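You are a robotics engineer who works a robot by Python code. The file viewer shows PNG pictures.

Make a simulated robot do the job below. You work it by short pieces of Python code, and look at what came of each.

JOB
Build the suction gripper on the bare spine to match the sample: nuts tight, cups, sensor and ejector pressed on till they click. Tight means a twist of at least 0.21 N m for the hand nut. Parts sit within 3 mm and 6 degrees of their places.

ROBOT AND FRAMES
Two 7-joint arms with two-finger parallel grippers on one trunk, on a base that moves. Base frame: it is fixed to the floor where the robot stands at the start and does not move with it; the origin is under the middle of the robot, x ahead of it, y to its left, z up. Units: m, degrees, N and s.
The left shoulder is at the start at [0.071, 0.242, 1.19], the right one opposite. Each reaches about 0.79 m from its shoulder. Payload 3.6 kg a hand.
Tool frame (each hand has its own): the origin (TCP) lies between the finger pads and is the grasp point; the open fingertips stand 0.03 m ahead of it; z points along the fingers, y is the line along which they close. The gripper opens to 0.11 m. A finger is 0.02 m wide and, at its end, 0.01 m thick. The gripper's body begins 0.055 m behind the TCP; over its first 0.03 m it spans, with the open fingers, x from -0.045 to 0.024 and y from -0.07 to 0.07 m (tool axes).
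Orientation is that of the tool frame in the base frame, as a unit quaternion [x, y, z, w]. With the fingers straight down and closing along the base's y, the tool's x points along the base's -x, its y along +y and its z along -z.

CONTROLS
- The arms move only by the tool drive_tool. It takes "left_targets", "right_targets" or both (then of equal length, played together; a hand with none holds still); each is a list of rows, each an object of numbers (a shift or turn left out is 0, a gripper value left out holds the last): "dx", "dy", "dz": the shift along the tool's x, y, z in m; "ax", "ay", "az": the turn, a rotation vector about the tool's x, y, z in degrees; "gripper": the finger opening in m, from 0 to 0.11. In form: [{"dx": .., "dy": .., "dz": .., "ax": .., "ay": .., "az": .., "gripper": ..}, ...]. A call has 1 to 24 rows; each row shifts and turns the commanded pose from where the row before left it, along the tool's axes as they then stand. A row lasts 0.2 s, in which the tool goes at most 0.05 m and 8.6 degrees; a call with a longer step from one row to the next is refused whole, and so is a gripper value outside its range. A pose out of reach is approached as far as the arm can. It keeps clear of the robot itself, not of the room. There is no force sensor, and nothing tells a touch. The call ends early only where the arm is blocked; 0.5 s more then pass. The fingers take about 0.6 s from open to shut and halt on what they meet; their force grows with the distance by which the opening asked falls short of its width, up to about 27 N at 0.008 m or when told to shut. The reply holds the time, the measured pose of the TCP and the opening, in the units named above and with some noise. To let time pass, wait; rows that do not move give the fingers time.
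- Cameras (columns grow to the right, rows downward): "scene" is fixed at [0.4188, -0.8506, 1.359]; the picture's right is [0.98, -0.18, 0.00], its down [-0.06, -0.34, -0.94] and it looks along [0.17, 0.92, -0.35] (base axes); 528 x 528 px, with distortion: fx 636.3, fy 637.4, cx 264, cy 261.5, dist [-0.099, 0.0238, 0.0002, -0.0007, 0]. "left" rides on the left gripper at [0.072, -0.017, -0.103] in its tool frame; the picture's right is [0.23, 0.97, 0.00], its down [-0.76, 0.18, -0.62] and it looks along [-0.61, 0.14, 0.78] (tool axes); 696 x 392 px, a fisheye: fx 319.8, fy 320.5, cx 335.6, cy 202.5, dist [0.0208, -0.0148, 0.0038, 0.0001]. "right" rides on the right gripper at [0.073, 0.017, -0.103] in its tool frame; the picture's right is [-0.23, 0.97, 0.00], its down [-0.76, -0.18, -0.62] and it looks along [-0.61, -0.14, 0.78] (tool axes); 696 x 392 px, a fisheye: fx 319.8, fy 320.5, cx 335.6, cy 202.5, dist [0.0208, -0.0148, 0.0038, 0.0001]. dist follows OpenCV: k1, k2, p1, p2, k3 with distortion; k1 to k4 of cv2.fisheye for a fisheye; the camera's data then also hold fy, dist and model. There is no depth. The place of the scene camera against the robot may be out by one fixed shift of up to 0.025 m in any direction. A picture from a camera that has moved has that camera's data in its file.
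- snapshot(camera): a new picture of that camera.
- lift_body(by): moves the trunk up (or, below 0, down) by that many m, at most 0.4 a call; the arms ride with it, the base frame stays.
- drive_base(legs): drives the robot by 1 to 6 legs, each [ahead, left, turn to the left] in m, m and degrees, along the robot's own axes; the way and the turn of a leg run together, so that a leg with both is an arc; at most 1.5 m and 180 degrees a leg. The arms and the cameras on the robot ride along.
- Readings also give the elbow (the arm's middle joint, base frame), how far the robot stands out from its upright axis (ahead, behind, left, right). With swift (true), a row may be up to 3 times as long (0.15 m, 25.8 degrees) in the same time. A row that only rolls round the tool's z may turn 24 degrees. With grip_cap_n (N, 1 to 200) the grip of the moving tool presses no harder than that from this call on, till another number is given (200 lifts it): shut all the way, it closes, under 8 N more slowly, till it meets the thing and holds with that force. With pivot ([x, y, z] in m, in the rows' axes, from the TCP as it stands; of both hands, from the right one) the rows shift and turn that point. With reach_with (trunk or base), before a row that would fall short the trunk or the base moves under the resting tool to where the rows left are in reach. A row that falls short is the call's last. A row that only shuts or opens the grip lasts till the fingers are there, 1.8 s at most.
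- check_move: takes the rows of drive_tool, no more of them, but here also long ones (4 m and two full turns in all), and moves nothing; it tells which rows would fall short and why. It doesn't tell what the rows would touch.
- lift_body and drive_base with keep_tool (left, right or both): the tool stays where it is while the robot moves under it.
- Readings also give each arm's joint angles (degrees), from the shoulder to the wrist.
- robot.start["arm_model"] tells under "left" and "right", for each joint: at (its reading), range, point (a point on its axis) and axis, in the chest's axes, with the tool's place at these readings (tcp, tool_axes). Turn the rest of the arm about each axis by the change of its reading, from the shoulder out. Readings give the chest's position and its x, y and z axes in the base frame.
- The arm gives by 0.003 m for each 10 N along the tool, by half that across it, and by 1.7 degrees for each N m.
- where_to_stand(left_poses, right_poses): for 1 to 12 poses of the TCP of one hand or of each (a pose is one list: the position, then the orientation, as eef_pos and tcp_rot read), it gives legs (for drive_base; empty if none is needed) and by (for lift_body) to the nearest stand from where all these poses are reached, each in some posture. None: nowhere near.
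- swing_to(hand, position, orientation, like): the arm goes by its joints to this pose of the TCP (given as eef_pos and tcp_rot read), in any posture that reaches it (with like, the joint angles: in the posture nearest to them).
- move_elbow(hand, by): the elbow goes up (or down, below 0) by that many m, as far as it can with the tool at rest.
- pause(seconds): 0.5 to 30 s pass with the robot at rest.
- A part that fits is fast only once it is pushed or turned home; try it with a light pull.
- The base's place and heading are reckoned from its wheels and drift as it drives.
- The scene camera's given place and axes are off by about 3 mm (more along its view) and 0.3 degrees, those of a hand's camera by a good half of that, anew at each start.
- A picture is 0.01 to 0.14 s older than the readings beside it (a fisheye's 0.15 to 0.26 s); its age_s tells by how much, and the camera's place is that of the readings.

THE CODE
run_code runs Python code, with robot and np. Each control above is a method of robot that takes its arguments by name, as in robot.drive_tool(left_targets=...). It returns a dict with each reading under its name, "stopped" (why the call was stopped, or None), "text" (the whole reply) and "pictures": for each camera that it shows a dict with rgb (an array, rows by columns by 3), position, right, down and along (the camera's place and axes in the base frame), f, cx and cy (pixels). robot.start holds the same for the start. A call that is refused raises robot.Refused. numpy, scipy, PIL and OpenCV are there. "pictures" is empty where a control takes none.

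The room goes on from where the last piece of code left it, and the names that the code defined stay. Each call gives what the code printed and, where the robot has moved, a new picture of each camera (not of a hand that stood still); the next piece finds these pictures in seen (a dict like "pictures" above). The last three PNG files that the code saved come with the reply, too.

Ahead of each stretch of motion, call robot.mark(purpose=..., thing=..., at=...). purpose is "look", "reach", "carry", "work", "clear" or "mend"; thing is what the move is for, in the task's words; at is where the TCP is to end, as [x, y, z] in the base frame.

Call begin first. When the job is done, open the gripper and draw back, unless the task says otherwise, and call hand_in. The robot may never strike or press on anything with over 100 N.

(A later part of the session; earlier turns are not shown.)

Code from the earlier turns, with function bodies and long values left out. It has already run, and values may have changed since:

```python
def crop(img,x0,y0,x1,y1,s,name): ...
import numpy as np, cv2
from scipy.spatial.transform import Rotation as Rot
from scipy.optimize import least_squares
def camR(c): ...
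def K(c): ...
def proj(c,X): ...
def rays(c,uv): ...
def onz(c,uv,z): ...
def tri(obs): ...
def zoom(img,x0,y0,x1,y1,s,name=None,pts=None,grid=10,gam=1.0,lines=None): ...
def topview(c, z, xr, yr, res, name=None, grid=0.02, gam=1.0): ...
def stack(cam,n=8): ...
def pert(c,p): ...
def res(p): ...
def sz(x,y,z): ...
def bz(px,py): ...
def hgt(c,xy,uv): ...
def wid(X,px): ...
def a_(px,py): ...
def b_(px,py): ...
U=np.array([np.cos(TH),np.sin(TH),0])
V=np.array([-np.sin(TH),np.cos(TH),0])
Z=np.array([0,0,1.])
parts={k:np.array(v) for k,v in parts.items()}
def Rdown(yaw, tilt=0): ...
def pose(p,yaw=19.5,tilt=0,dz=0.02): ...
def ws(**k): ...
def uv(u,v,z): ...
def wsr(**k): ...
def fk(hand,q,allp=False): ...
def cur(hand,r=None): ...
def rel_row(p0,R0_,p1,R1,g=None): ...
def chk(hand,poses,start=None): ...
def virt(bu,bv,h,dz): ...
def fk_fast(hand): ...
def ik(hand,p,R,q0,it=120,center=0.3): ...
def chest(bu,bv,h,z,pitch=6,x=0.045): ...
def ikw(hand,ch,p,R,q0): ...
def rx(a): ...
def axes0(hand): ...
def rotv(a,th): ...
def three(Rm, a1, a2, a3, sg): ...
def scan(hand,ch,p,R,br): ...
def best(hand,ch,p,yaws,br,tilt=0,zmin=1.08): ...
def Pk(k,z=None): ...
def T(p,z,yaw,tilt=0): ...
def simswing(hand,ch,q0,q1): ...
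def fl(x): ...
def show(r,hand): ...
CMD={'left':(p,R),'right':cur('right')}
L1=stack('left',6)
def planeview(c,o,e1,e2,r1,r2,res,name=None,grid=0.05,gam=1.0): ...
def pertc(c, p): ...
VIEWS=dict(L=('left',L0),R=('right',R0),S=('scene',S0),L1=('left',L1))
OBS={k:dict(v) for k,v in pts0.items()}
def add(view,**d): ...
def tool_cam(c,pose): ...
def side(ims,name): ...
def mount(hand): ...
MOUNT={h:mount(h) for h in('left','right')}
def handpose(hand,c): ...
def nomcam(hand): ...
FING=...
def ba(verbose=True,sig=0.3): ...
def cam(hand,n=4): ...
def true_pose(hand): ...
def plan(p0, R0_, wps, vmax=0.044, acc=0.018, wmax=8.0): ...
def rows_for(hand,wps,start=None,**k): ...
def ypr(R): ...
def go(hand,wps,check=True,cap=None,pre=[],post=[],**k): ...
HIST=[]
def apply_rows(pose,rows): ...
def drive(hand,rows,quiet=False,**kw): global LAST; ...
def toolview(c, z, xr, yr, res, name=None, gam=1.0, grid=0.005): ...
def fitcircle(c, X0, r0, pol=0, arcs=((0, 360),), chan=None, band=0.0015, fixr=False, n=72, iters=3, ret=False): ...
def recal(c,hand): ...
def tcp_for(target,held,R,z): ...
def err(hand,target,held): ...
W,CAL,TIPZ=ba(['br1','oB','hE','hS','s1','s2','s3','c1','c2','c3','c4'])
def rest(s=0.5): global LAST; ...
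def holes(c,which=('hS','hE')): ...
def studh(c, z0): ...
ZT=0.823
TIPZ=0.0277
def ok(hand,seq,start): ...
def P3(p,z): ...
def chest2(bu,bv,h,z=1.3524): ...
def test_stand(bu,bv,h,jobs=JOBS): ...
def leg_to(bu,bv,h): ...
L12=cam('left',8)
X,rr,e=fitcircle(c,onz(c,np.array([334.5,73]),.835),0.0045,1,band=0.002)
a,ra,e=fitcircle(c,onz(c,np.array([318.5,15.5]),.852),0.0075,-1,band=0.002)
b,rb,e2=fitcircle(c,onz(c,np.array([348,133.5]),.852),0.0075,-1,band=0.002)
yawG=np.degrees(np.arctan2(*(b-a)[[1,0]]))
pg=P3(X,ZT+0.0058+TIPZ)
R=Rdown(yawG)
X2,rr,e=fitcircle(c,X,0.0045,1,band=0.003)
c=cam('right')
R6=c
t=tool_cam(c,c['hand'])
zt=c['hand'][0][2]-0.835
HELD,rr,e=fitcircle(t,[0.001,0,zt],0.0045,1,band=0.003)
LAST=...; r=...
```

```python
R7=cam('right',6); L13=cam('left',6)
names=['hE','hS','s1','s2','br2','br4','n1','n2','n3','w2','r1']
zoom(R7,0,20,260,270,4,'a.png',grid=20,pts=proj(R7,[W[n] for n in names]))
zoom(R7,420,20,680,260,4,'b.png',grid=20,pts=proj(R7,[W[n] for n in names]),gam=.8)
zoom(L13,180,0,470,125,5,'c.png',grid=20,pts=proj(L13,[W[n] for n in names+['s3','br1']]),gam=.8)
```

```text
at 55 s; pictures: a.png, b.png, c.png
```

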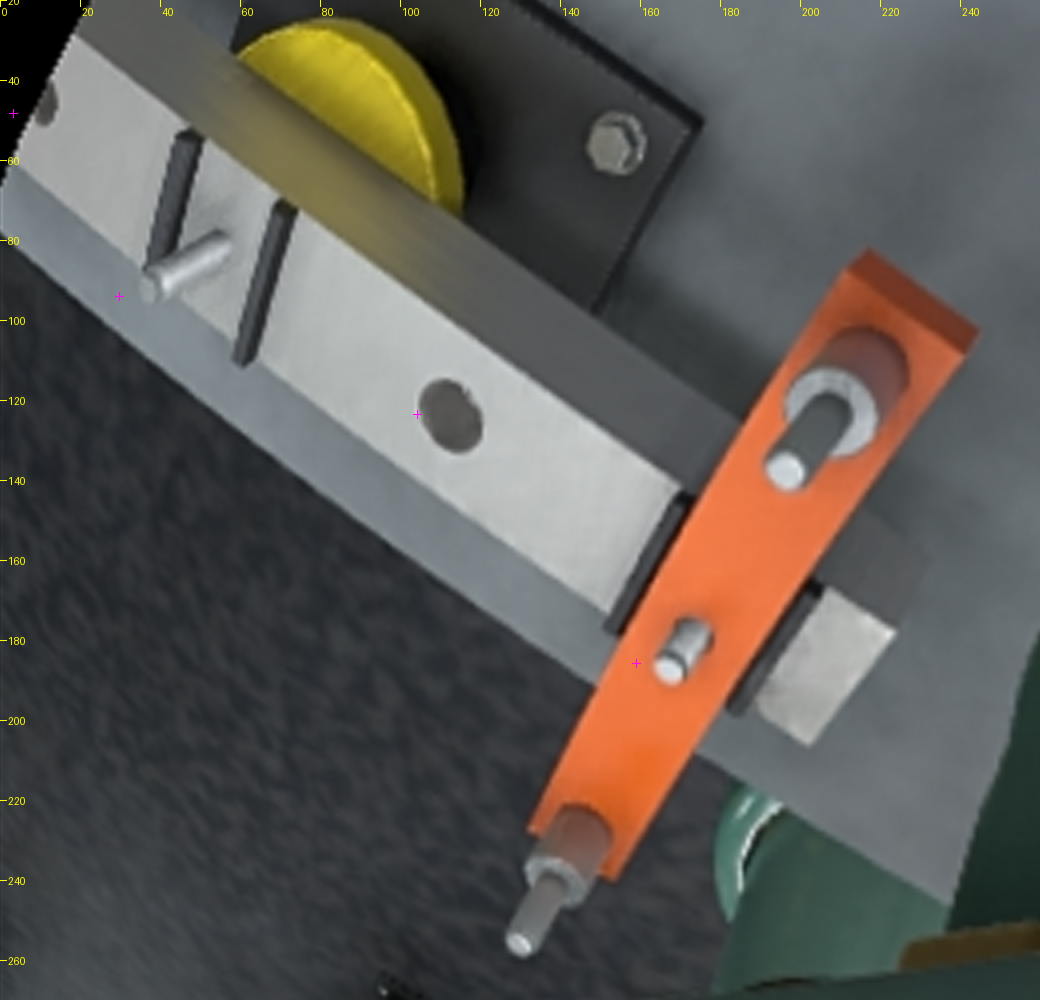

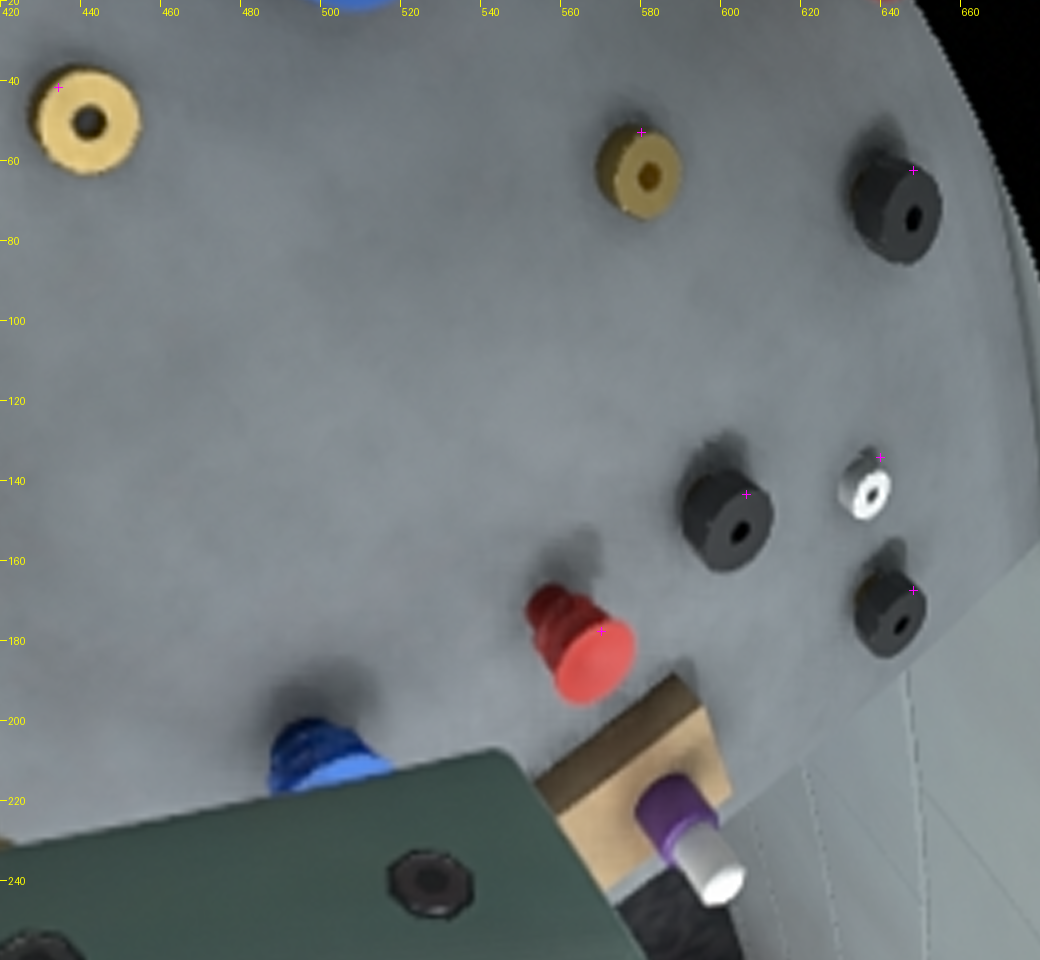

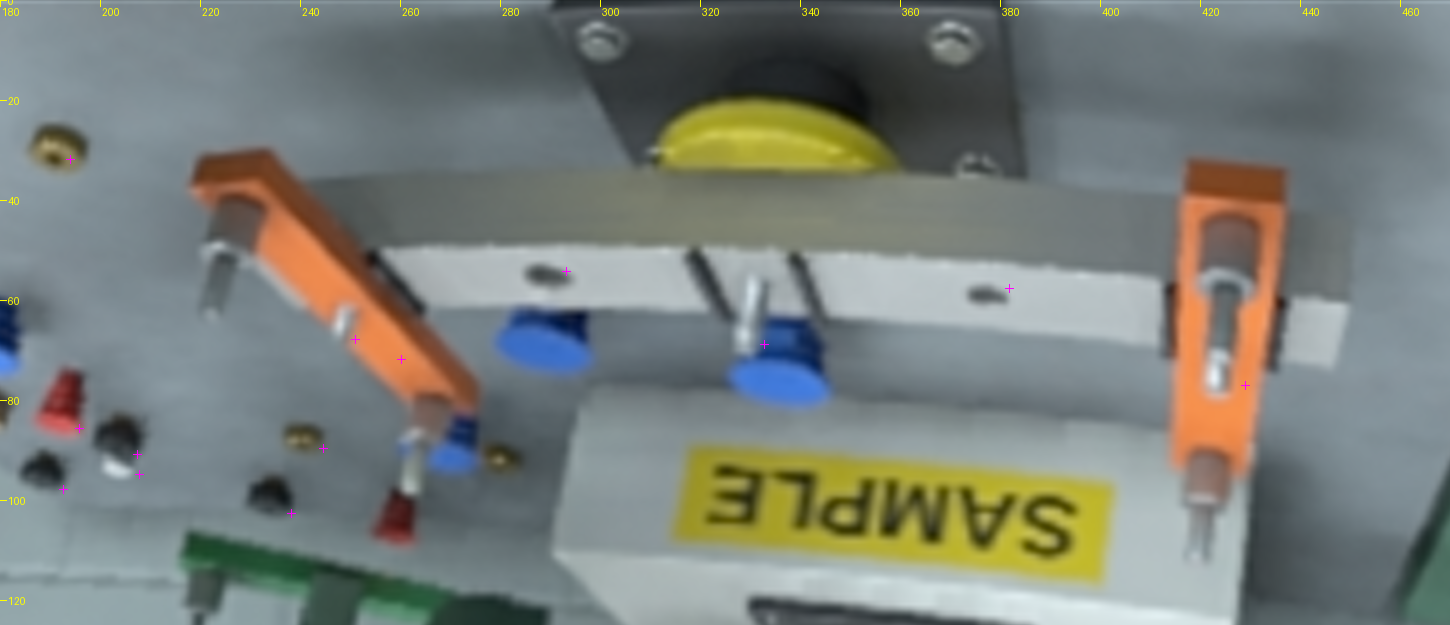

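```python
VIEWS['R7']=('right',R7['raw']); VIEWS['L13']=('left',L13['raw']); STAND2={'R7','L13'}
add('R7',hE=(112.6,123.9),s2=(37.3,92.4),s1=(167.3,187.2),c2=(223.8,177.8),c1=(202.3,206.6),br2=(442.3,50.3),br4=(582.4,64),n2=(648.4,74.6),n1=(605,153),w2=(638,143.9),n3=(645.3,176.3),r1=(568.7,185),ej=(600.9,241))
add('L13',hE=(289.4,55.2),hS=(377.3,59),bB=(288.6,69.3),bC=(335.8,76.5),br1=(191,30.3),s2=(328.7,70))
add('S',ej=bz(783,441))
for k in ('L5','L2'):
    pass
def move2(c,t):
    c=dict(c); Rz=Rot.from_euler('z',t[2]).as_matrix(); c['position']=Rz@c['position']+[t[0],t[1],0]; M=Rz@camR(c); c['right'],c['down'],c['along']=M.T; return c
def ba2(verbose=True):
    names=[n for n in OBS if len(OBS[n])>=2]; idx=dict(left=0,right=1,scene=2)
    X0=np.array([W[n] if n in W else parts[n] for n in names]); hp=handpose('left',L1); free=[k for k in VIEWS if k!='S']
    nf=len(free)
    def res(p):
        cc={}
        for k,(h,c) in VIEWS.items():
            c=pertc(c,p[6*idx[h]:6*idx[h]+6])
            if k in free: i=25+6*free.index(k); c=pert(c,p[i:i+6])
            cc[k]=move2(c,p[22:25]) if k in STAND2 else c
        X=p[25+6*nf:].reshape(-1,3); r=[]
        for n,x in zip(names,X):
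            for k,v in OBS[n].items(): r+=list((proj(cc[k],x)[0]-v)/(0.3 if n!='wall' else 2))
        tz,hw,hg,x0=p[18:22]; tp=np.array([[x+x0,y,tz] for y in(-hg,hg) for x in(hw,-hw)])
        for h in('left','right'): r+=list(((proj(pertc(nomcam(h),p[6*idx[h]:6*idx[h]+6]),tp)-FING[h])/0.5).ravel())
        r+=list(((proj(cc['S'],hp[1].apply(tp[2:])+hp[0])-[(178.8,257.3),(183,260.3)])/0.6).ravel())
        r+=[(tz-.03)/.003,(hw-.01)/.002,(hg-.055)/.0005,x0/0.0002]
        for i in range(2): r+=list(p[6*i:6*i+3]/0.0015)+list(p[6*i+3:6*i+6]/np.radians(.2))
        r+=list(p[12:15]/0.015)+list(p[15:18]/np.radians(.3))
        for j,k in enumerate(free): i=25+6*j; s=2.5 if k in('L2','L5') else 1; r+=list(p[i:i+3]/(0.0005*s))+list(p[i+3:i+6]/np.radians(0.08*s))
        r+=[(np.linalg.norm(X[names.index('hE')]-X[names.index('hS')])-0.14)/0.0003]
        return np.array(r)
    sol=least_squares(res,np.r_[CAL['left'],CAL['right'],CAL['scene'],.0277,.01,.055,0,0,0,0,np.zeros(6*nf),X0.ravel()],x_scale='jac'); p=sol.x
    print('rms',np.sqrt(np.mean(sol.fun**2)),np.abs(sol.fun).max(),'finger',np.round(p[18:22],4),'drift',p[22:24],np.degrees(p[24]))
    for i in range(3): print(np.round(p[6*i:6*i+3]*1000,1),np.round(np.degrees(p[6*i+3:6*i+6]),2))
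    for j,k in enumerate(free): i=25+6*j; print(k,np.round(p[i:i+3]*1000,1),np.round(np.degrees(p[i+3:i+6]),2))
    return dict(zip(names,p[25+6*nf:].reshape(-1,3))),{h:p[6*i:6*i+6] for h,i in idx.items()},p[18],p[22:25]
W,CAL,TIPZ,DR=ba2()
for n in W: print(n,np.round([W[n]@U,W[n]@V,W[n][2]],4).tolist(),end='; ')
```

```text
rms 0.525339021322989 2.026473409627272 finger [0.0281 0.0096 0.0558 0.    ] drift [ 0.00597385 -0.00401846] 1.3574522707407037
[0.5 0.1 2.5] [-0.16  0.19 -0.21]
[ 1.8  1.1 -0.3] [-0.17 -0.01 -0.02]
[11.7  4.6  5.3] [-0.18  0.21  0.14]
L [ 0.2 -0.1 -0. ] [-0.02 -0.02  0.02]
R [-0.2  0.2  0.1] [ 0.04 -0.01 -0.02]
L1 [ 0.4  0.  -0.2] [ 0.01  0.07 -0.02]
L2 [-1.   0.  -0.1] [ 0.14 -0.13 -0.06]
L5 [-0.6 -0.8 -0.4] [0.01 0.12 0.08]
L8 [-0.2  0.1 -0.2] [ 0.02  0.03 -0.01]
R7 [-0.1 -0.2  0.6] [-0.02  0.04 -0.02]
L13 [0.1 0.2 0. ] [-0.04 -0.06  0.08]
oA [0.4774, 0.0509, 0.8339]; oA+ [0.4775, 0.1227, 0.8718]; oA- [0.4769, -0.0209, 0.8715]; br1 [0.5468, 0.1017, 0.8312]; g [0.5477, -0.1637, 0.8339]; bA [0.685, -0.043, 0.8527]; bB [0.6908, 0.2695, 0.8527]; bC [0.7138, 0.3684, 0.8531]; br2 [0.7455, 0.1582, 0.8315]; hE [0.5382, 0.3378, 0.9013]; hS [0.5379, 0.4778, 0.9013]; c1 [0.5183, 0.2336, 0.9014]; c2 [0.5585, 0.2336, 0.9016]; w1 [0.6496, -0.1588, 0.8316]; oB [0.686, 0.0688, 0.8339]; oB- [0.6144, 0.0661, 0.8711]; g- [0.4973, -0.1765, 0.8719]; g+ [0.5972, -0.1505, 0.8713]; s1 [0.5384, 0.2681, 0.9252]; s2 [0.5383, 0.4075, 0.9249]; s3 [0.5387, 0.5486, 0.9248]; oB+ [0.7581, 0.0708, 0.8708]; bD [0.8173, 0.1645, 0.8524]; br3 [0.8861, 0.165, 0.8311]; br4 [0.8618, 0.0489, 0.8314]; r2 [0.957, 0.0702, 0.8522]; n2 [0.9427, -0.018, 0.8425]; n1 [0.8415, -0.0694, 0.8426]; r1 [0.7757, -0.0604, 0.8528]; w2 [0.9042, -0.1165, 0.8316]; n3 [0.8992, -0.1744, 0.8429]; wall [1.0171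, -0.0316, 0.8729]; c3 [0.5182, 0.5831, 0.9001]; c4 [0.5583, 0.5831, 0.9006]; ej [0.7803, -0.1608, 0.886];
at 55 s; pictures: none, as the robot has not moved
```

```python
U0,V0=U.copy(),V.copy(); Wold={k:v.copy() for k,v in W.items()}
Rzi=Rot.from_euler('z',-DR[2]); tD=np.array([DR[0],DR[1],0])
def new(x): return Rzi.apply(np.array(x)-tD)
U=Rzi.apply(U0); V=Rzi.apply(V0); O=new([0,0,0]); YAW=19.5-np.degrees(DR[2]); print(YAW)
def uv(u,v,z): return O+U*u+V*v+Z*z
def touv(p): p=np.array(p)-O; return np.round([p@U,p@V,p[2]],4)
W={k:new(v) for k,v in Wold.items()}
W['sen']=uv(.718,-.160,.8925)
ZT=0.822; ZS=0.9013; ZB=ZS+.012; ZSTUD=0.925
INV=np.r_[(-Rzi.apply(tD))[:2],-DR[2]]
def cam(hand,n=4):
    c=stack(hand,n); c['raw']=dict(c); c2=pertc(c,CAL[hand])
    if hand!='scene': c2['hand']=handpose(hand,c)
    else: c2=move2(c2,INV)
    return c2
def holes(c,which=('hS','hE')):
    o={}
    for n in which:
        X,rr,e=fitcircle(c,[W[n][0],W[n][1],ZS],0.0064 if n=='hS' else 0.0084,1,band=0.0025); print(n,touv(X),round(rr,5),round(e,3)); o[n]=X
    return o
def RT(yaw,tilt=0): return Rdown(YAW+yaw,tilt)
def spview(c,z,ur,vr,res,name=None,gam=1.0): return planeview(c,O+[0,0,z],-V,U,(-vr[1],-vr[0]),ur,res,name,0.01,gam)
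cc=recal(R6,'right'); t=tool_cam(cc,cc['hand']); zt=cc['hand'][0][2]-(ZT+.012)
HELD,rr,e=fitcircle(t,[0.001,0,zt],0.0045,1,band=0.003); print(HELD,rr,e); HB=HELD+[0,0,.012]
SP={k:uv(.5382,v,ZSTUD) for k,v in dict(s1=.2678,s2=.4078,s3=.5478).items()}
R=RT(180-0.3); p=tcp_for(SP['s2'],HB,R,ZSTUD+HB[2]+0.006)
p0,_=true_pose('right')
r=go('right',[dict(p=uv(.63,.36,1.008),r=0.06),dict(p=p+[0,0,.036],R=R,r=0.025),dict(p=p,R=R,v=0.012)]); rest()
c=cam('right'); o=holes(c); err('right',(o['hE']+o['hS'])/2+[0,0,.024],HB); print(ypr(c['hand'][1]),np.degrees(np.arctan2(*(o['hS']-o['hE'])[[1,0]]))-270)
spview(c,ZS,(.50,.60),(.30,.52),0.00016,'a.png')
```

```text
18.142547729259295
[0.0002921  0.00010013 0.0235522 ] 0.0045578293821009475 0.048677403201421665
t 57.4 rows 12 true [0.3792 0.5596 0.9654] read-true [ 0.2 -0.4  2. ] cmd-true [-1.3 -0.8  2.3] ypr [-162.17, -0.1, 0.02] gap 0.0245 q [51, 26, -70, 96, 90, -113, -20] chest z 1.3517
hS [0.5398 0.4766 0.9013] 0.00631 0.098
hE [0.5407 0.3385 0.9013] 0.0084 0.058
held - target (u,v,z) mm [ 0.51 -0.25  4.42]
[-162.02689116   -0.17845955    0.02189018] -161.46333739297881
at 58 s; pictures: scene, right, a.png
```

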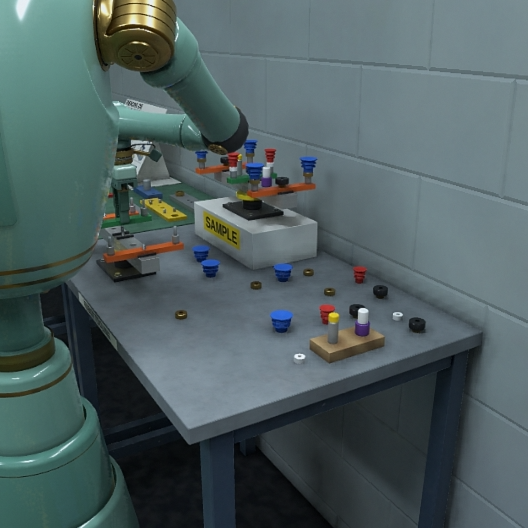

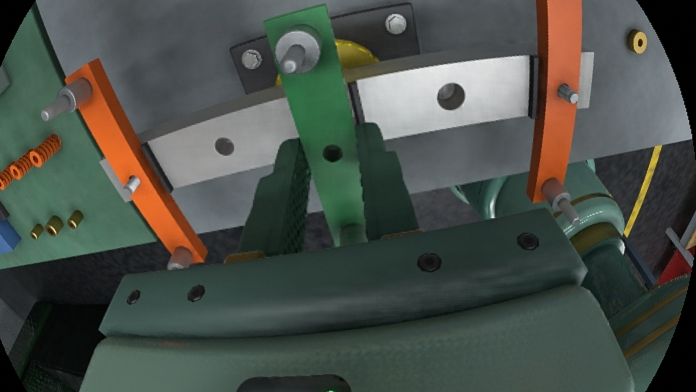

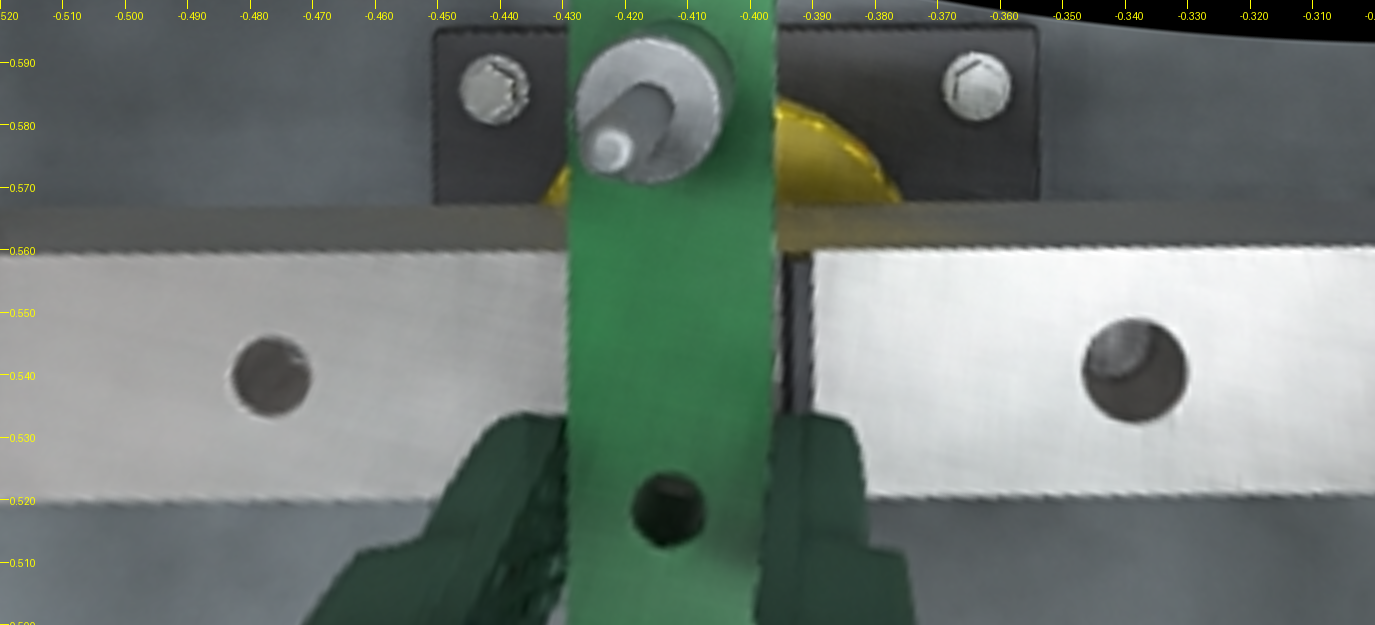

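```python
print('read',LAST['right_eef_pos'],ypr(Rot.from_quat(LAST['right_tcp_rot'])),'cam',c['hand'][0],ypr(c['hand'][1]),'cmd',CMD['right'][0])
def shift(c,t,dyaw=0):
    # move camera and hand by t, turning about the TCP by dyaw (rad)
    c=dict(c); p,R=c['hand']; Rz=Rot.from_euler('z',dyaw); c['position']=p+Rz.apply(c['position']-p)+t; M=Rz.as_matrix()@camR(c); c['right'],c['down'],c['along']=M.T; c['hand']=(p+t,Rz*R); return c
def solve_pose(c,pairs,sz=0.003,syaw=1.0):
    # pairs: (world point, pixel); returns the camera moved so that they agree
    f=lambda p:np.r_[np.concatenate([(proj(shift(c,p[:3],p[3]),X)[0]-q)/0.25 for X,q in pairs]),p[2]/sz,np.degrees(p[3])/syaw,p[:2]/0.005]
    s=least_squares(f,np.zeros(4),x_scale=0.001); print('pose fix (u,v,z mm, yaw)',np.round([s.x[:3]@U*1e3,s.x[:3]@V*1e3,s.x[2]*1e3,np.degrees(s.x[3])],2),'res',np.round(np.abs(s.fun[:-4]).max()*.25,2))
    return shift(c,s.x[:3],s.x[3])
W['hE']=uv(.5382,.3378,ZS); W['hS']=uv(.5382,.4778,ZS)
c2=solve_pose(c,[(W[n],proj(c,o[n])[0]) for n in o])
def herr(c,target,held):
    p,R=c['hand']; e=p+R.apply(held)-target; print('held - target (u,v,z) mm',np.round(1000*np.array([e@U,e@V,e[2]]),2),'yaw',round((ypr(R)[0]-YAW)%360,2)); return e
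e=herr(c2,SP['s2'],HB); print(c2['hand'][0])
```

```text
read [0.3802, 0.5589, 0.9683] [-162.16790898   -0.11319729    0.01775871] cam [0.38074163 0.55956579 0.96526824] [-162.02689116   -0.17845955    0.02189018] cmd [0.37789606 0.55876322 0.96761967]
pose fix (u,v,z mm, yaw) [-1.06 -0.01  2.3  -0.39] res 0.01
held - target (u,v,z) mm [ 1.49 -0.52  7.02] yaw 179.44
[0.37973921 0.5592291  0.96757007]
at 58 s; pictures: none, as the robot has not moved
```

```python
POSELOG=[]
def look_spine(which=('hS','hE'),n=4):
    c=cam('right',n); o=holes(c,which); c2=solve_pose(c,[(W[k],proj(c,o[k])[0]) for k in o])
    rd=np.array(LAST['right_eef_pos']); print('  read-solved',np.round(1e3*(rd-c2['hand'][0]),1),'cam-solved',np.round(1e3*(c['hand'][0]-c2['hand'][0]),1),'cmd-solved',np.round(1e3*(CMD['right'][0]-c2['hand'][0]),1))
    return c2
p0,R0_=c2['hand']; R=RT(179.95); p=tcp_for(SP['s2'],HB,R,ZS+HB[2]+0.008)
r=go('right',[dict(p=P3(p,p0[2]-0.005),R=R,r=0.002,v=0.005),dict(p=p,R=R,v=0.008)],start=c2['hand']); rest()
c=look_spine(); e=herr(c,P3(SP['s2'],ZS),HB)
zoom(c,240,60,440,200,5,'a.png',grid=20)
```

```text
t 59.1 rows 4 true [0.3772 0.56   0.9442] read-true [ 0.  -2.2  0.1] cmd-true [-0.8 -1.2  0.7] ypr [-161.7, 0.15, -0.02] gap 0.0245 q [48, 25, -70, 93, 86, -109, -24] chest z 1.3517
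hS [0.5379 0.4784 0.9013] 0.00631 0.097
hE [0.5384 0.3393 0.9013] 0.00846 0.052
pose fix (u,v,z mm, yaw) [ 0.52 -1.15  0.95 -0.18] res 0.01
  read-solved [-0.9 -1.4 -0.8] cam-solved [-0.9  0.9 -0.9] cmd-solved [-1.7 -0.3 -0.2]
held - target (u,v,z) mm [-0.32 -0.08  8.26] yaw 179.98
at 60 s; pictures: scene, right, a.png
```

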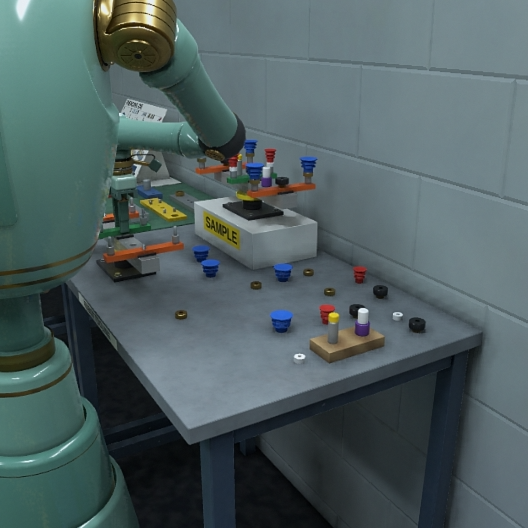

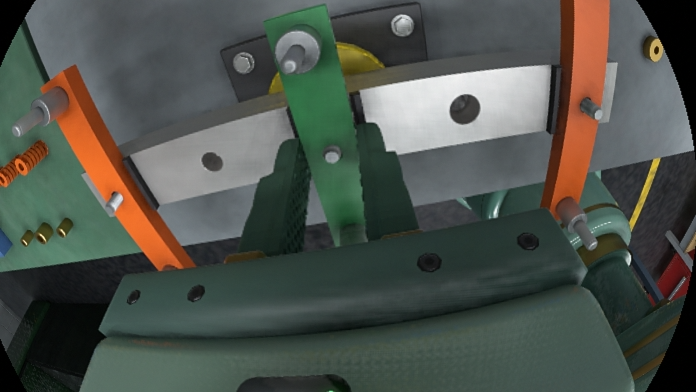

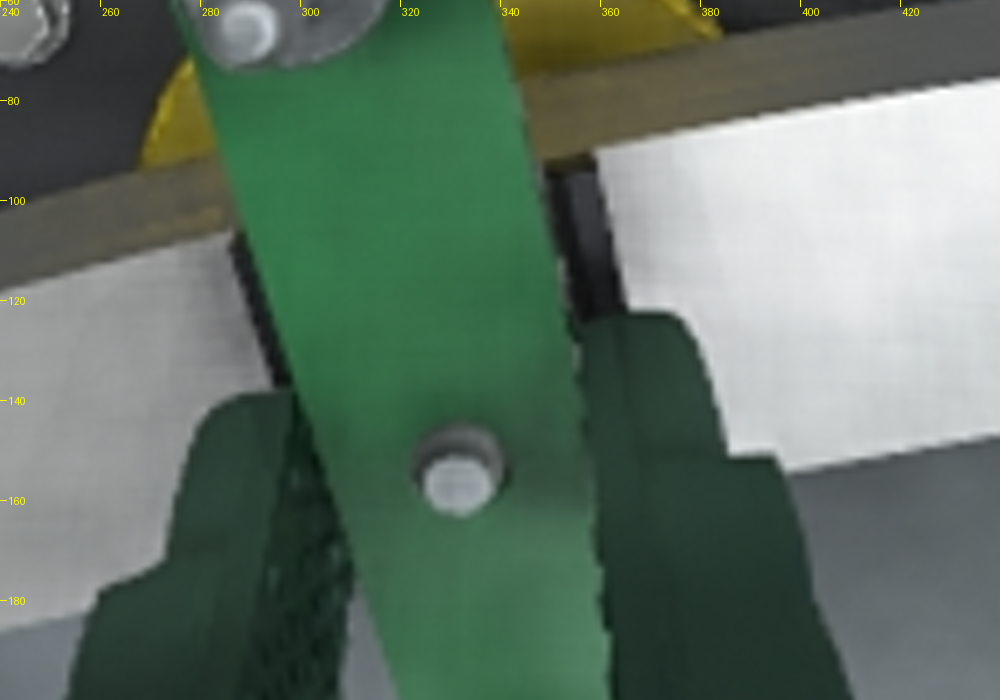

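```python
# pose estimate: commanded pose, gently corrected by readings and by pictures
hs=[h for h in HIST if h['hand']=='right'][-2:]
class E_: pass
E=E_(); E.p=c['hand'][0].copy(); E.R=c['hand'][1]; E.Pp=0.0003**2; E.Pr=0.15**2
def estep(rows,free=True):
    E.p,E.R=apply_rows((E.p,E.R),rows)
    L=sum(np.linalg.norm([w.get('dx',0),w.get('dy',0),w.get('dz',0)]) for w in rows); A=sum(abs(w.get('az',0)) for w in rows)
    E.Pp+=(0.002*L)**2+(0.0003*A/180)**2+0.00005**2; E.Pr+=(0.25*L)**2+(0.1*A/180)**2+0.01**2
    pc,Rc=true_pose('right'); pr,Rr=cur('right',LAST)
    dp=(pc+pr)/2-E.p; dr=((Rc*E.R.inv()).as_rotvec()+(Rr*E.R.inv()).as_rotvec())/2
    if free:
        k=E.Pp/(E.Pp+0.0008**2); E.p=E.p+k*dp; E.Pp*=1-k
        k=E.Pr/(E.Pr+0.18**2); E.R=Rot.from_rotvec(k*dr)*E.R; E.Pr*=1-k
    return pr,pc,dr
def rd(rows,free=True,quiet=False,**kw):
    global LAST
    for i in range(0,len(rows),24):
        r=robot.drive_tool(right_targets=rows[i:i+24],**kw); LAST=r
        if r['stopped']:
            print('STOPPED',r['stopped'],r['text'][:300]); E.p,E.R=cur('right',r); E.Pp=0.001**2; E.Pr=0.2**2; return r
    pr,pc,dr=estep(rows,free); f3=lambda d:np.round(1e3*np.array([d@U,d@V,d[2]]),1)
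    y=ypr(E.R); y[0]=(y[0]-YAW)%360
    if not quiet: print('t',r['time'],'rows',len(rows),'est',touv(E.p),'ypr',np.round(y,2),'read-est',f3(pr-E.p),'cam-est',f3(pc-E.p),'drot',np.round(np.degrees(dr),2),'gap',r['right_finger_gap'],'q',np.round(r['right_joint angles']).astype(int).tolist(),'cz',r['chest position'][2])
    return r
def rrows(wps,start=None,**k):
    p,R=start or (E.p,E.R); rows=[]
    for q,Q,g in plan(p,R,wps,**k): rows.append(rel_row(p,R,q,Q,g)); p,R=q,Q
    return rows
def merge(rows,n=24):
    if len(rows)<=n: return rows
    k=int(np.ceil(len(rows)/n)); out=[]
    for i in range(0,len(rows),k):
        p,R=apply_rows((np.zeros(3),Rot.identity()),rows[i:i+k]); out.append(rel_row(np.zeros(3),Rot.identity(),p,R))
    return out
def mv(wps,free=True,check=True,cap=None,pre=[],post=[],**k):
    rows=pre+rrows(wps,start=apply_rows((E.p,E.R),pre),**k)+post
    if check:
        t=robot.check_move(right_targets=merge(rows))['text']
        if 'every row' not in t: print('NOT MOVED:',t); raise RuntimeError('out of reach')
    return rd(rows,free,**({'grip_cap_n':cap} if cap else {}))
def rcam(n=4):
    # right camera, placed by the pose estimate
    c=stack('right',n); raw=dict(c); pos,M=MOUNT['right']; c['position']=E.p+E.R.apply(pos); c['right'],c['down'],c['along']=(E.R.as_matrix()@M).T
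    c=pertc(c,CAL['right']); c['hand']=(E.p.copy(),E.R); c['raw']=raw; return c
def setE(c): E.p=c['hand'][0].copy(); E.R=c['hand'][1]; E.Pp=0.00025**2
def look_spine(which=('hS','hE'),n=4,upd=True):
    c=rcam(n); o=holes(c,which); c2=solve_pose(c,[(W[k],proj(c,o[k])[0]) for k in o],sz=0.002)
    if upd: setE(c2)
    return c2
r=mv([dict(p=E.p+[0,0,-0.009]+0.0002*U,v=0.004)],free=False); rest()
c=look_spine(upd=False); e=herr(c,P3(SP['s2'],ZS),HB)
if e[2]<0.0015:
    robot.mark(purpose='clear',thing='green bar',at=fl(E.p+[0,0,.06]))
    r=rd([dict(gripper=0.046,dz=-0.002),dict(gripper=0.046)])
    c=rcam()
zoom(c,240,0,440,240,4,'a.png',grid=20)
spview(c,ZB,(.48,.62),(.37,.445),0.00016,'b.png')
```

```text
t 60.4 rows 3 est [0.5379 0.4078 0.9361] ypr [179.98   0.13  -0.02] read-est [0.4 1.3 1.5] cam-est [-1.  -0.2  1.1] drot [-0.13 -0.    0.21] gap 0.0245 q [48, 25, -70, 91, 85, -108, -25] cz 1.352
hS [0.539  0.4768 0.9013] 0.00633 0.08
hE [0.5392 0.3383 0.9013] 0.00843 0.062
pose fix (u,v,z mm, yaw) [-0.17  0.03  1.49 -0.1 ] res 0.01
held - target (u,v,z) mm [-0.29 -0.06  0.76] yaw 179.88
t 61.4 rows 2 est [0.5379 0.4079 0.938 ] ypr [180.07   0.16   0.02] read-est [0.4 1.7 0.1] cam-est [-0.1 -0.3 -1.6] drot [-0.11  0.03  0.21] gap 0.0463 q [48, 25, -70, 91, 85, -108, -25] cz 1.3512
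at 61 s; pictures: scene, right, a.png, b.png
```

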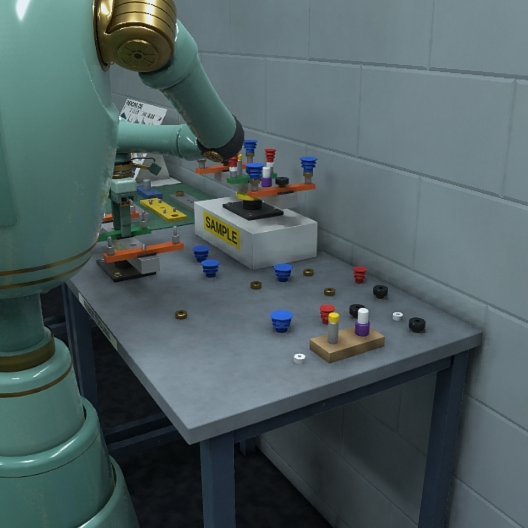

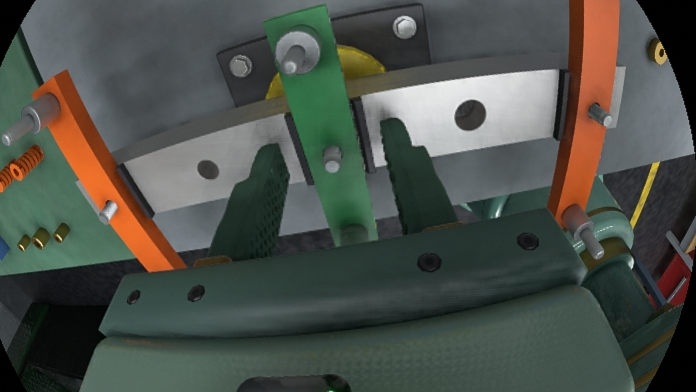

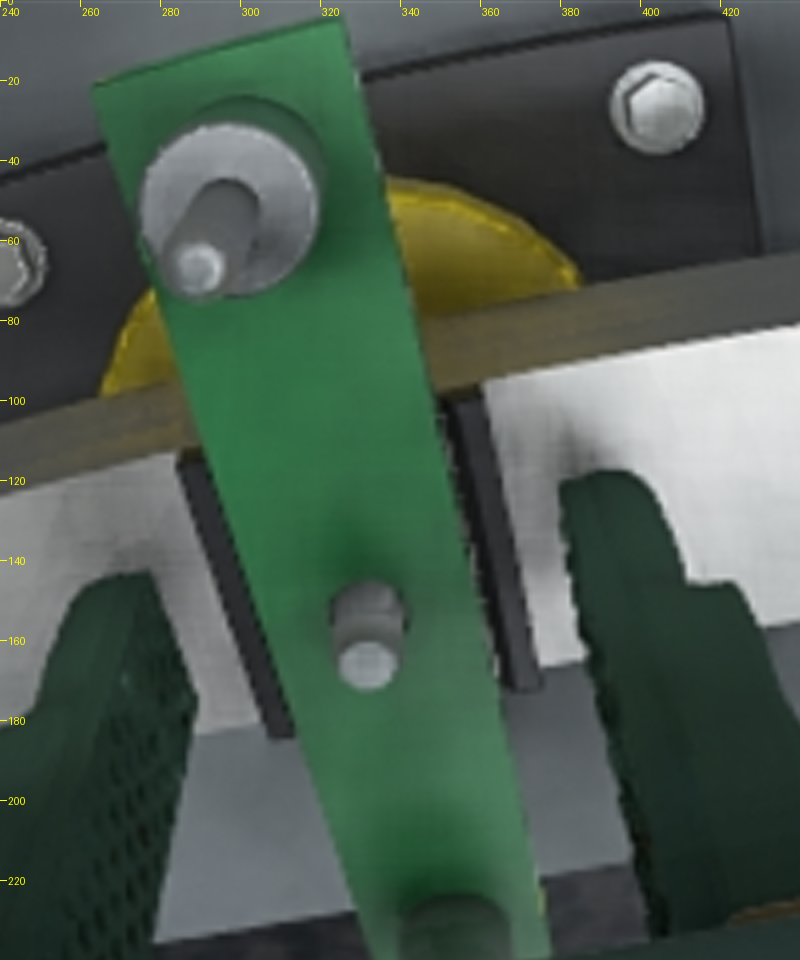

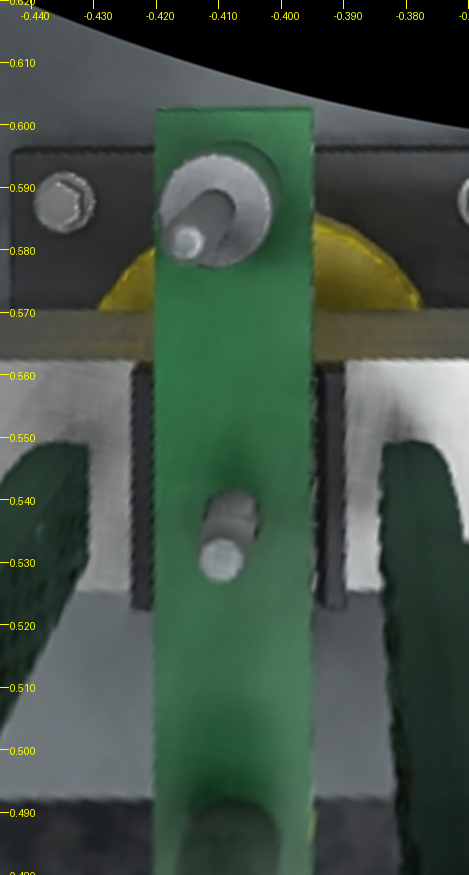

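```python
def myyaw(): return (ypr(E.R)[0]-YAW)
def route(pts,y0,y1,i0=0,i1=None,t0=0,t1=0):
    # pts: list of dicts; yaw and tilt run from waypoint i0 to waypoint i1 in step with the path
    P=[E.p]+[np.array(w['p']) for w in pts]; s=np.r_[0,np.cumsum([np.linalg.norm(b-a) for a,b in zip(P,P[1:])])][1:]
    i1=len(pts)-1 if i1 is None else i1; s0=0 if i0 is None else s[i0]
    for w,x in zip(pts,s):
        f=np.clip((x-s0)/(s[i1]-s0),0,1); w['R']=RT(y0+f*(y1-y0),t0+f*(t1-t0))
    return pts
ZN=ZT+0.0207
pg=P3(W['n1'],ZT+0.008+TIPZ)
robot.mark(purpose='reach',thing='hand nut',at=fl(pg))
r=mv(route([dict(p=P3(E.p,0.995),r=0.025,g=0.05),dict(p=uv(.62,.2,1.0),r=0.12),dict(p=pg+[0,0,.10]-0.03*U+0.04*V,r=0.06),dict(p=pg+[0,0,.035])],180,170,0,2)); rest()
c=rcam(); RN1=c
zoom(c,240,40,440,220,5,'a.png',grid=20,pts=proj(c,[W['n1']]),gam=.6)
```

```text
t 65.4 rows 18 est [ 0.8415 -0.0686  0.8916] ypr [170.14  -0.01  -0.21] read-est [ 0.3 -0.5 -0.6] cam-est [-0.2  1.2 -0.6] drot [0.38 0.04 0.26] gap 0.0504 q [15, 94, -81, 89, 110, -25, -116] cz 1.3514
at 66 s; pictures: scene, right, a.png
```

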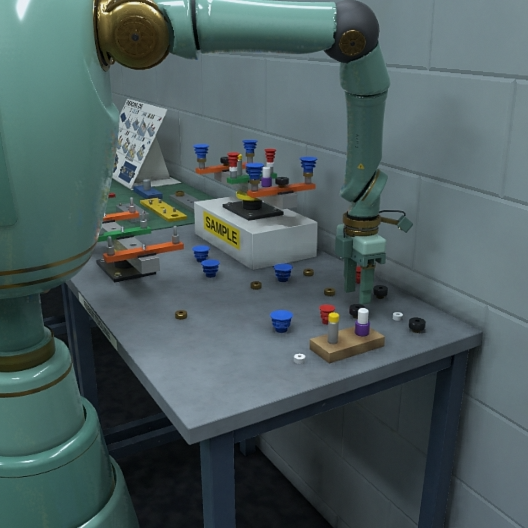

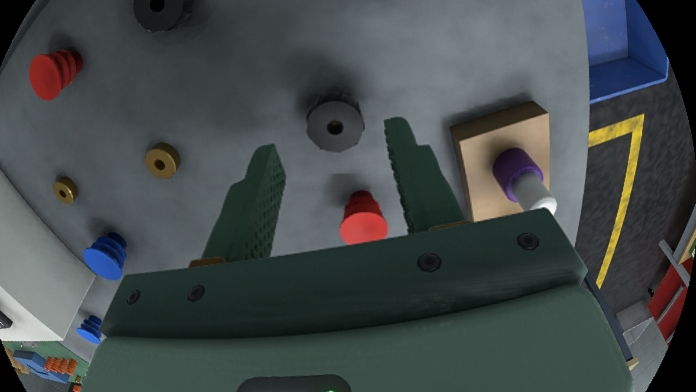

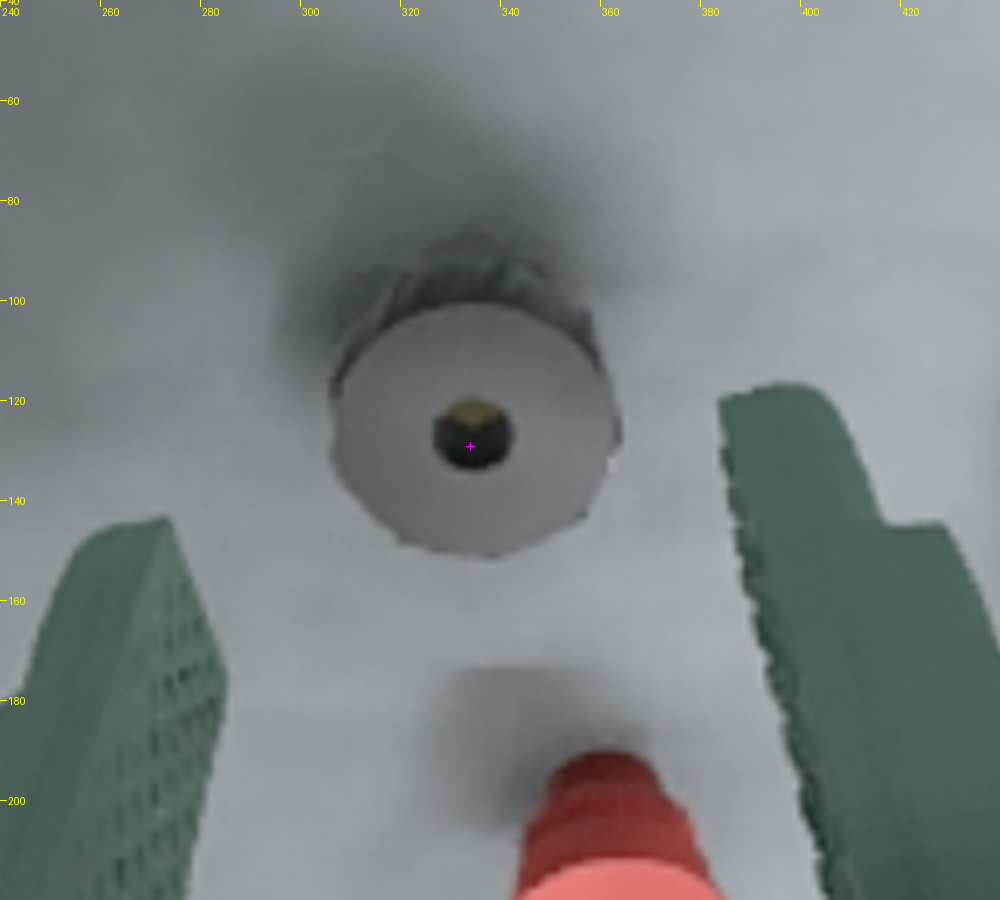

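```python
X,rr,e=fitcircle(c,P3(W['n1'],ZN),0.0043,1,band=0.003); print(touv(X),rr,e)
print(fitcircle(c,X,0.0148,1,band=0.002))
pg=P3(X,ZT+0.008+TIPZ)
r=mv([dict(p=pg+[0,0,.015],R=RT(170),v=0.02),dict(p=pg,R=RT(170),v=0.012)]); rest()
c=rcam(); RN2=c; X2,rr,e=fitcircle(c,X,0.0043,1,band=0.003); print(touv(X2),rr,e,c['hand'][1].inv().apply(X2-c['hand'][0]))
print(fitcircle(c,X2,0.0148,1,band=0.002))
print(tri([(RN1,proj(RN1,X)[0]),(c,proj(c,X2)[0])]))
toolview(c,c['hand'][0][2]-ZN,(-.025,.03),(-.035,.035),0.0001,'a.png',gam=.6,grid=0.01)
```

```text
[ 0.8426 -0.0701  0.8427] 0.0042302334095174155 0.07252672496189436
(array([0.81760339, 0.19976099, 0.8427    ]), np.float64(0.015541646319003118), np.float64(0.2229515170579405))
t 67.2 rows 4 est [ 0.8428 -0.0695  0.8584] ypr [170.11   0.06   0.07] read-est [-0.1  0.5  1.4] cam-est [ 0.7  1.2 -0.8] drot [-0.21  0.14  0.3 ] gap 0.0504 q [15, 88, -81, 82, 111, -25, -119] cz 1.3514
[ 0.8416 -0.0704  0.8427] 0.004223659733390009 0.050943437075327544 [-0.00107387  0.00105113  0.01567549]
(array([0.8166532 , 0.19923215, 0.8427    ]), np.float64(0.015512921381283283), np.float64(0.1749281153020032))
(array([0.81929609, 0.19926759, 0.84832466]), [[0.7, 0.0], [-0.6, 0.0]])
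at 68 s; pictures: scene, right, a.png
```

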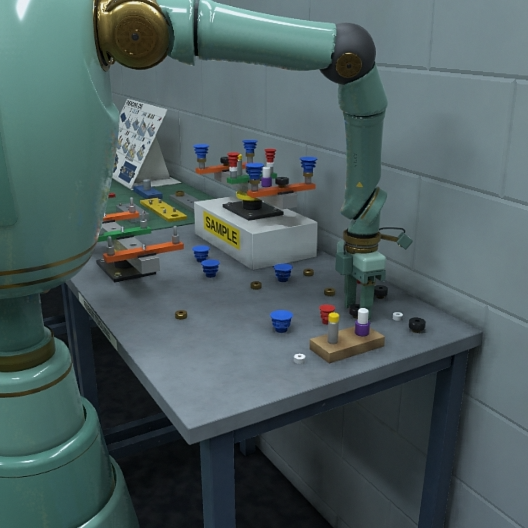

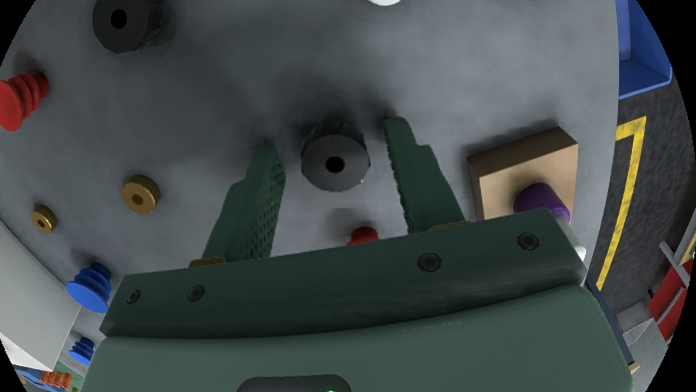

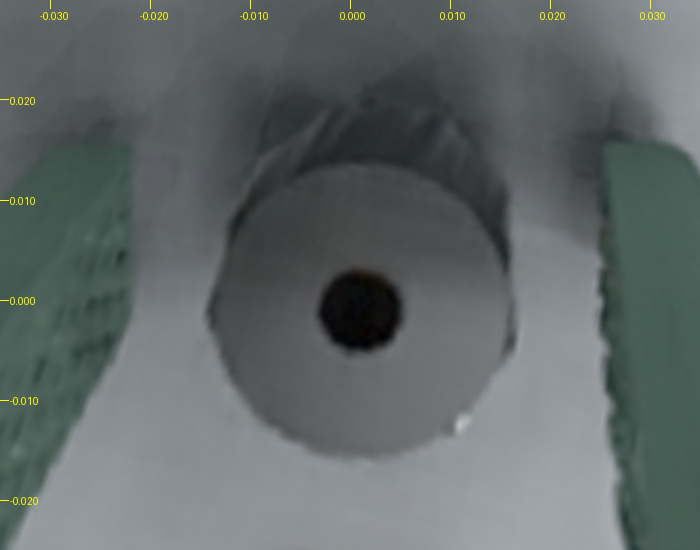

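```python
r=rd([dict(dx=-0.0013,dy=0.0010,gripper=0.04),dict(gripper=0.0),dict(gripper=0.0)],free=False); 
rest()
c=rcam(); RN3=c; t=tool_cam(c,c['hand']); zt=E.p[2]-ZN; print(LAST['right_finger_gap'])
HELD,rr,e=fitcircle(t,[0,0,zt],0.0043,1,band=0.003); print(HELD,rr,e)
print(fitcircle(t,HELD,0.0148,-1,arcs=((-60,60),),band=0.0015,fixr=True),fitcircle(t,HELD,0.0148,1,arcs=((130,230),),band=0.0015,fixr=True))
toolview(c,zt,(-.025,.03),(-.035,.035),0.0001,'a.png',gam=.6,grid=0.01)
S3=cam('scene',10); zoom(S3,325,265,435,345,9,'b.png',gam=.6,pts=proj(S3,[W['n2'],W['n3'],P3(W['n3'],ZT),E.p+E.R.apply([0.01,0.015,TIPZ]),E.p+E.R.apply([-0.01,0.015,TIPZ])]))
```

```text
t 69.3 rows 3 est [ 0.8414 -0.0703  0.8584] ypr [170.11   0.06   0.07] read-est [ 1.2 -0.2 -0.2] cam-est [ 0.6  0.6 -0.4] drot [-0.16  0.01  0.19] gap 0.0304 q [14, 88, -82, 83, 110, -25, -118] cz 1.3529
0.0304
[0.00009196 0.00011084 0.01567564] 0.004266665401809183 0.053694991489343084
(array([-0.00002667,  0.00007926,  0.01567564]), 0.0148, np.float64(0.05031539355192894)) (array([0.00003497, 0.00017629, 0.01567564]), 0.0148, np.float64(0.1365774516542882))
at 70 s; pictures: scene, right, a.png, b.png
```

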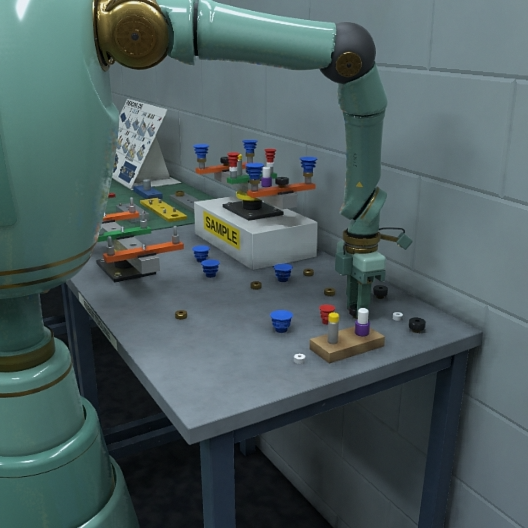

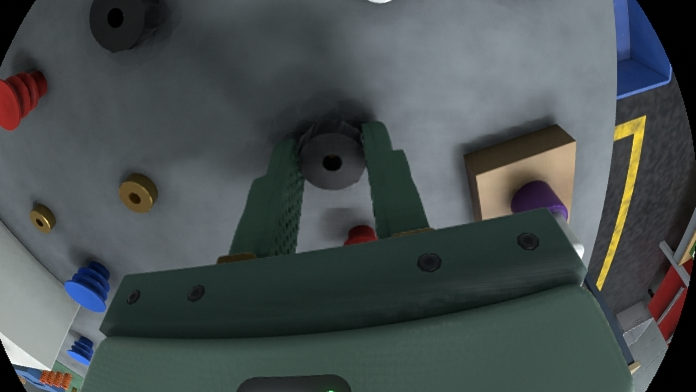

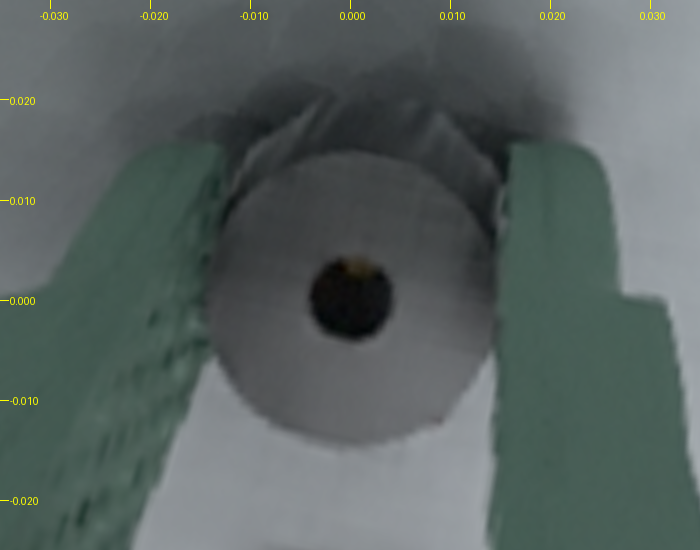

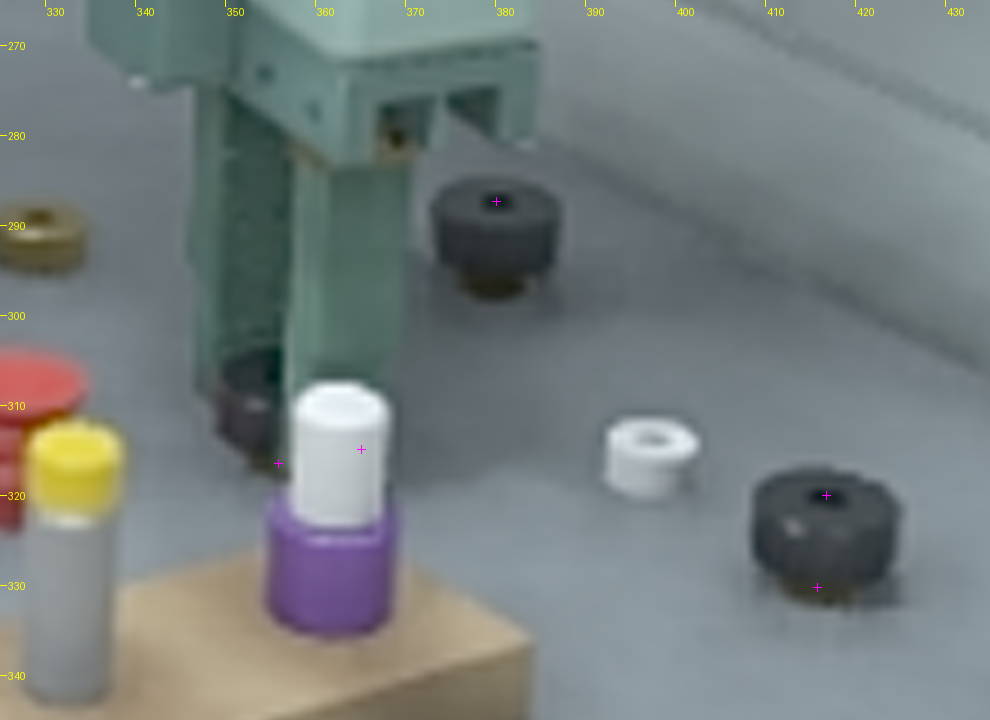

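```python
HN=np.array([0.0001,0.0001,0.0364])
R=RT(305); p=tcp_for(SP['s2'],HN,R,ZSTUD+HN[2]+0.007)
robot.mark(purpose='carry',thing='hand nut',at=fl(p-[0,0,.008]))
r=mv(route([dict(p=P3(E.p,0.94),r=0.05),dict(p=uv(.66,.13,1.005),r=0.12),dict(p=P3(p,1.005),r=0.025),dict(p=p,v=0.012)],170,305,0,2)); rest()
c=rcam(); RN4=c; print([l for l in r['text'].split('\n') if 'allow' in l])
PIN={k:uv(.5382+du,v,ZB+.038) for k,(du,v) in dict(p1n=(-.072,.2678),p1f=(.072,.2678),p2n=(-.0515,.4078),p2f=(.0515,.4078),p3n=(-.072,.5478),p3f=(.072,.5478)).items()}
zoom(c,0,0,696,280,2,'a.png',grid=50,pts=proj(c,[W['hE'],W['hS']]+list(PIN.values())+list(SP.values())))
```

```text
t 75.0 rows 24 est [0.5374 0.4079 0.9675] ypr [305.    -0.15   0.04] read-est [ 0.7  0.2 -0. ] cam-est [-1.1 -0.1 -0.5] drot [ 0.21  0.17 -0.01] gap 0.0304 q [48, 25, -66, 95, 89, -115, -146] cz 1.3548
["right joints allow a turn about the tool's z of: [310.0, -20.0]"]
at 76 s; pictures: scene, right, a.png
```

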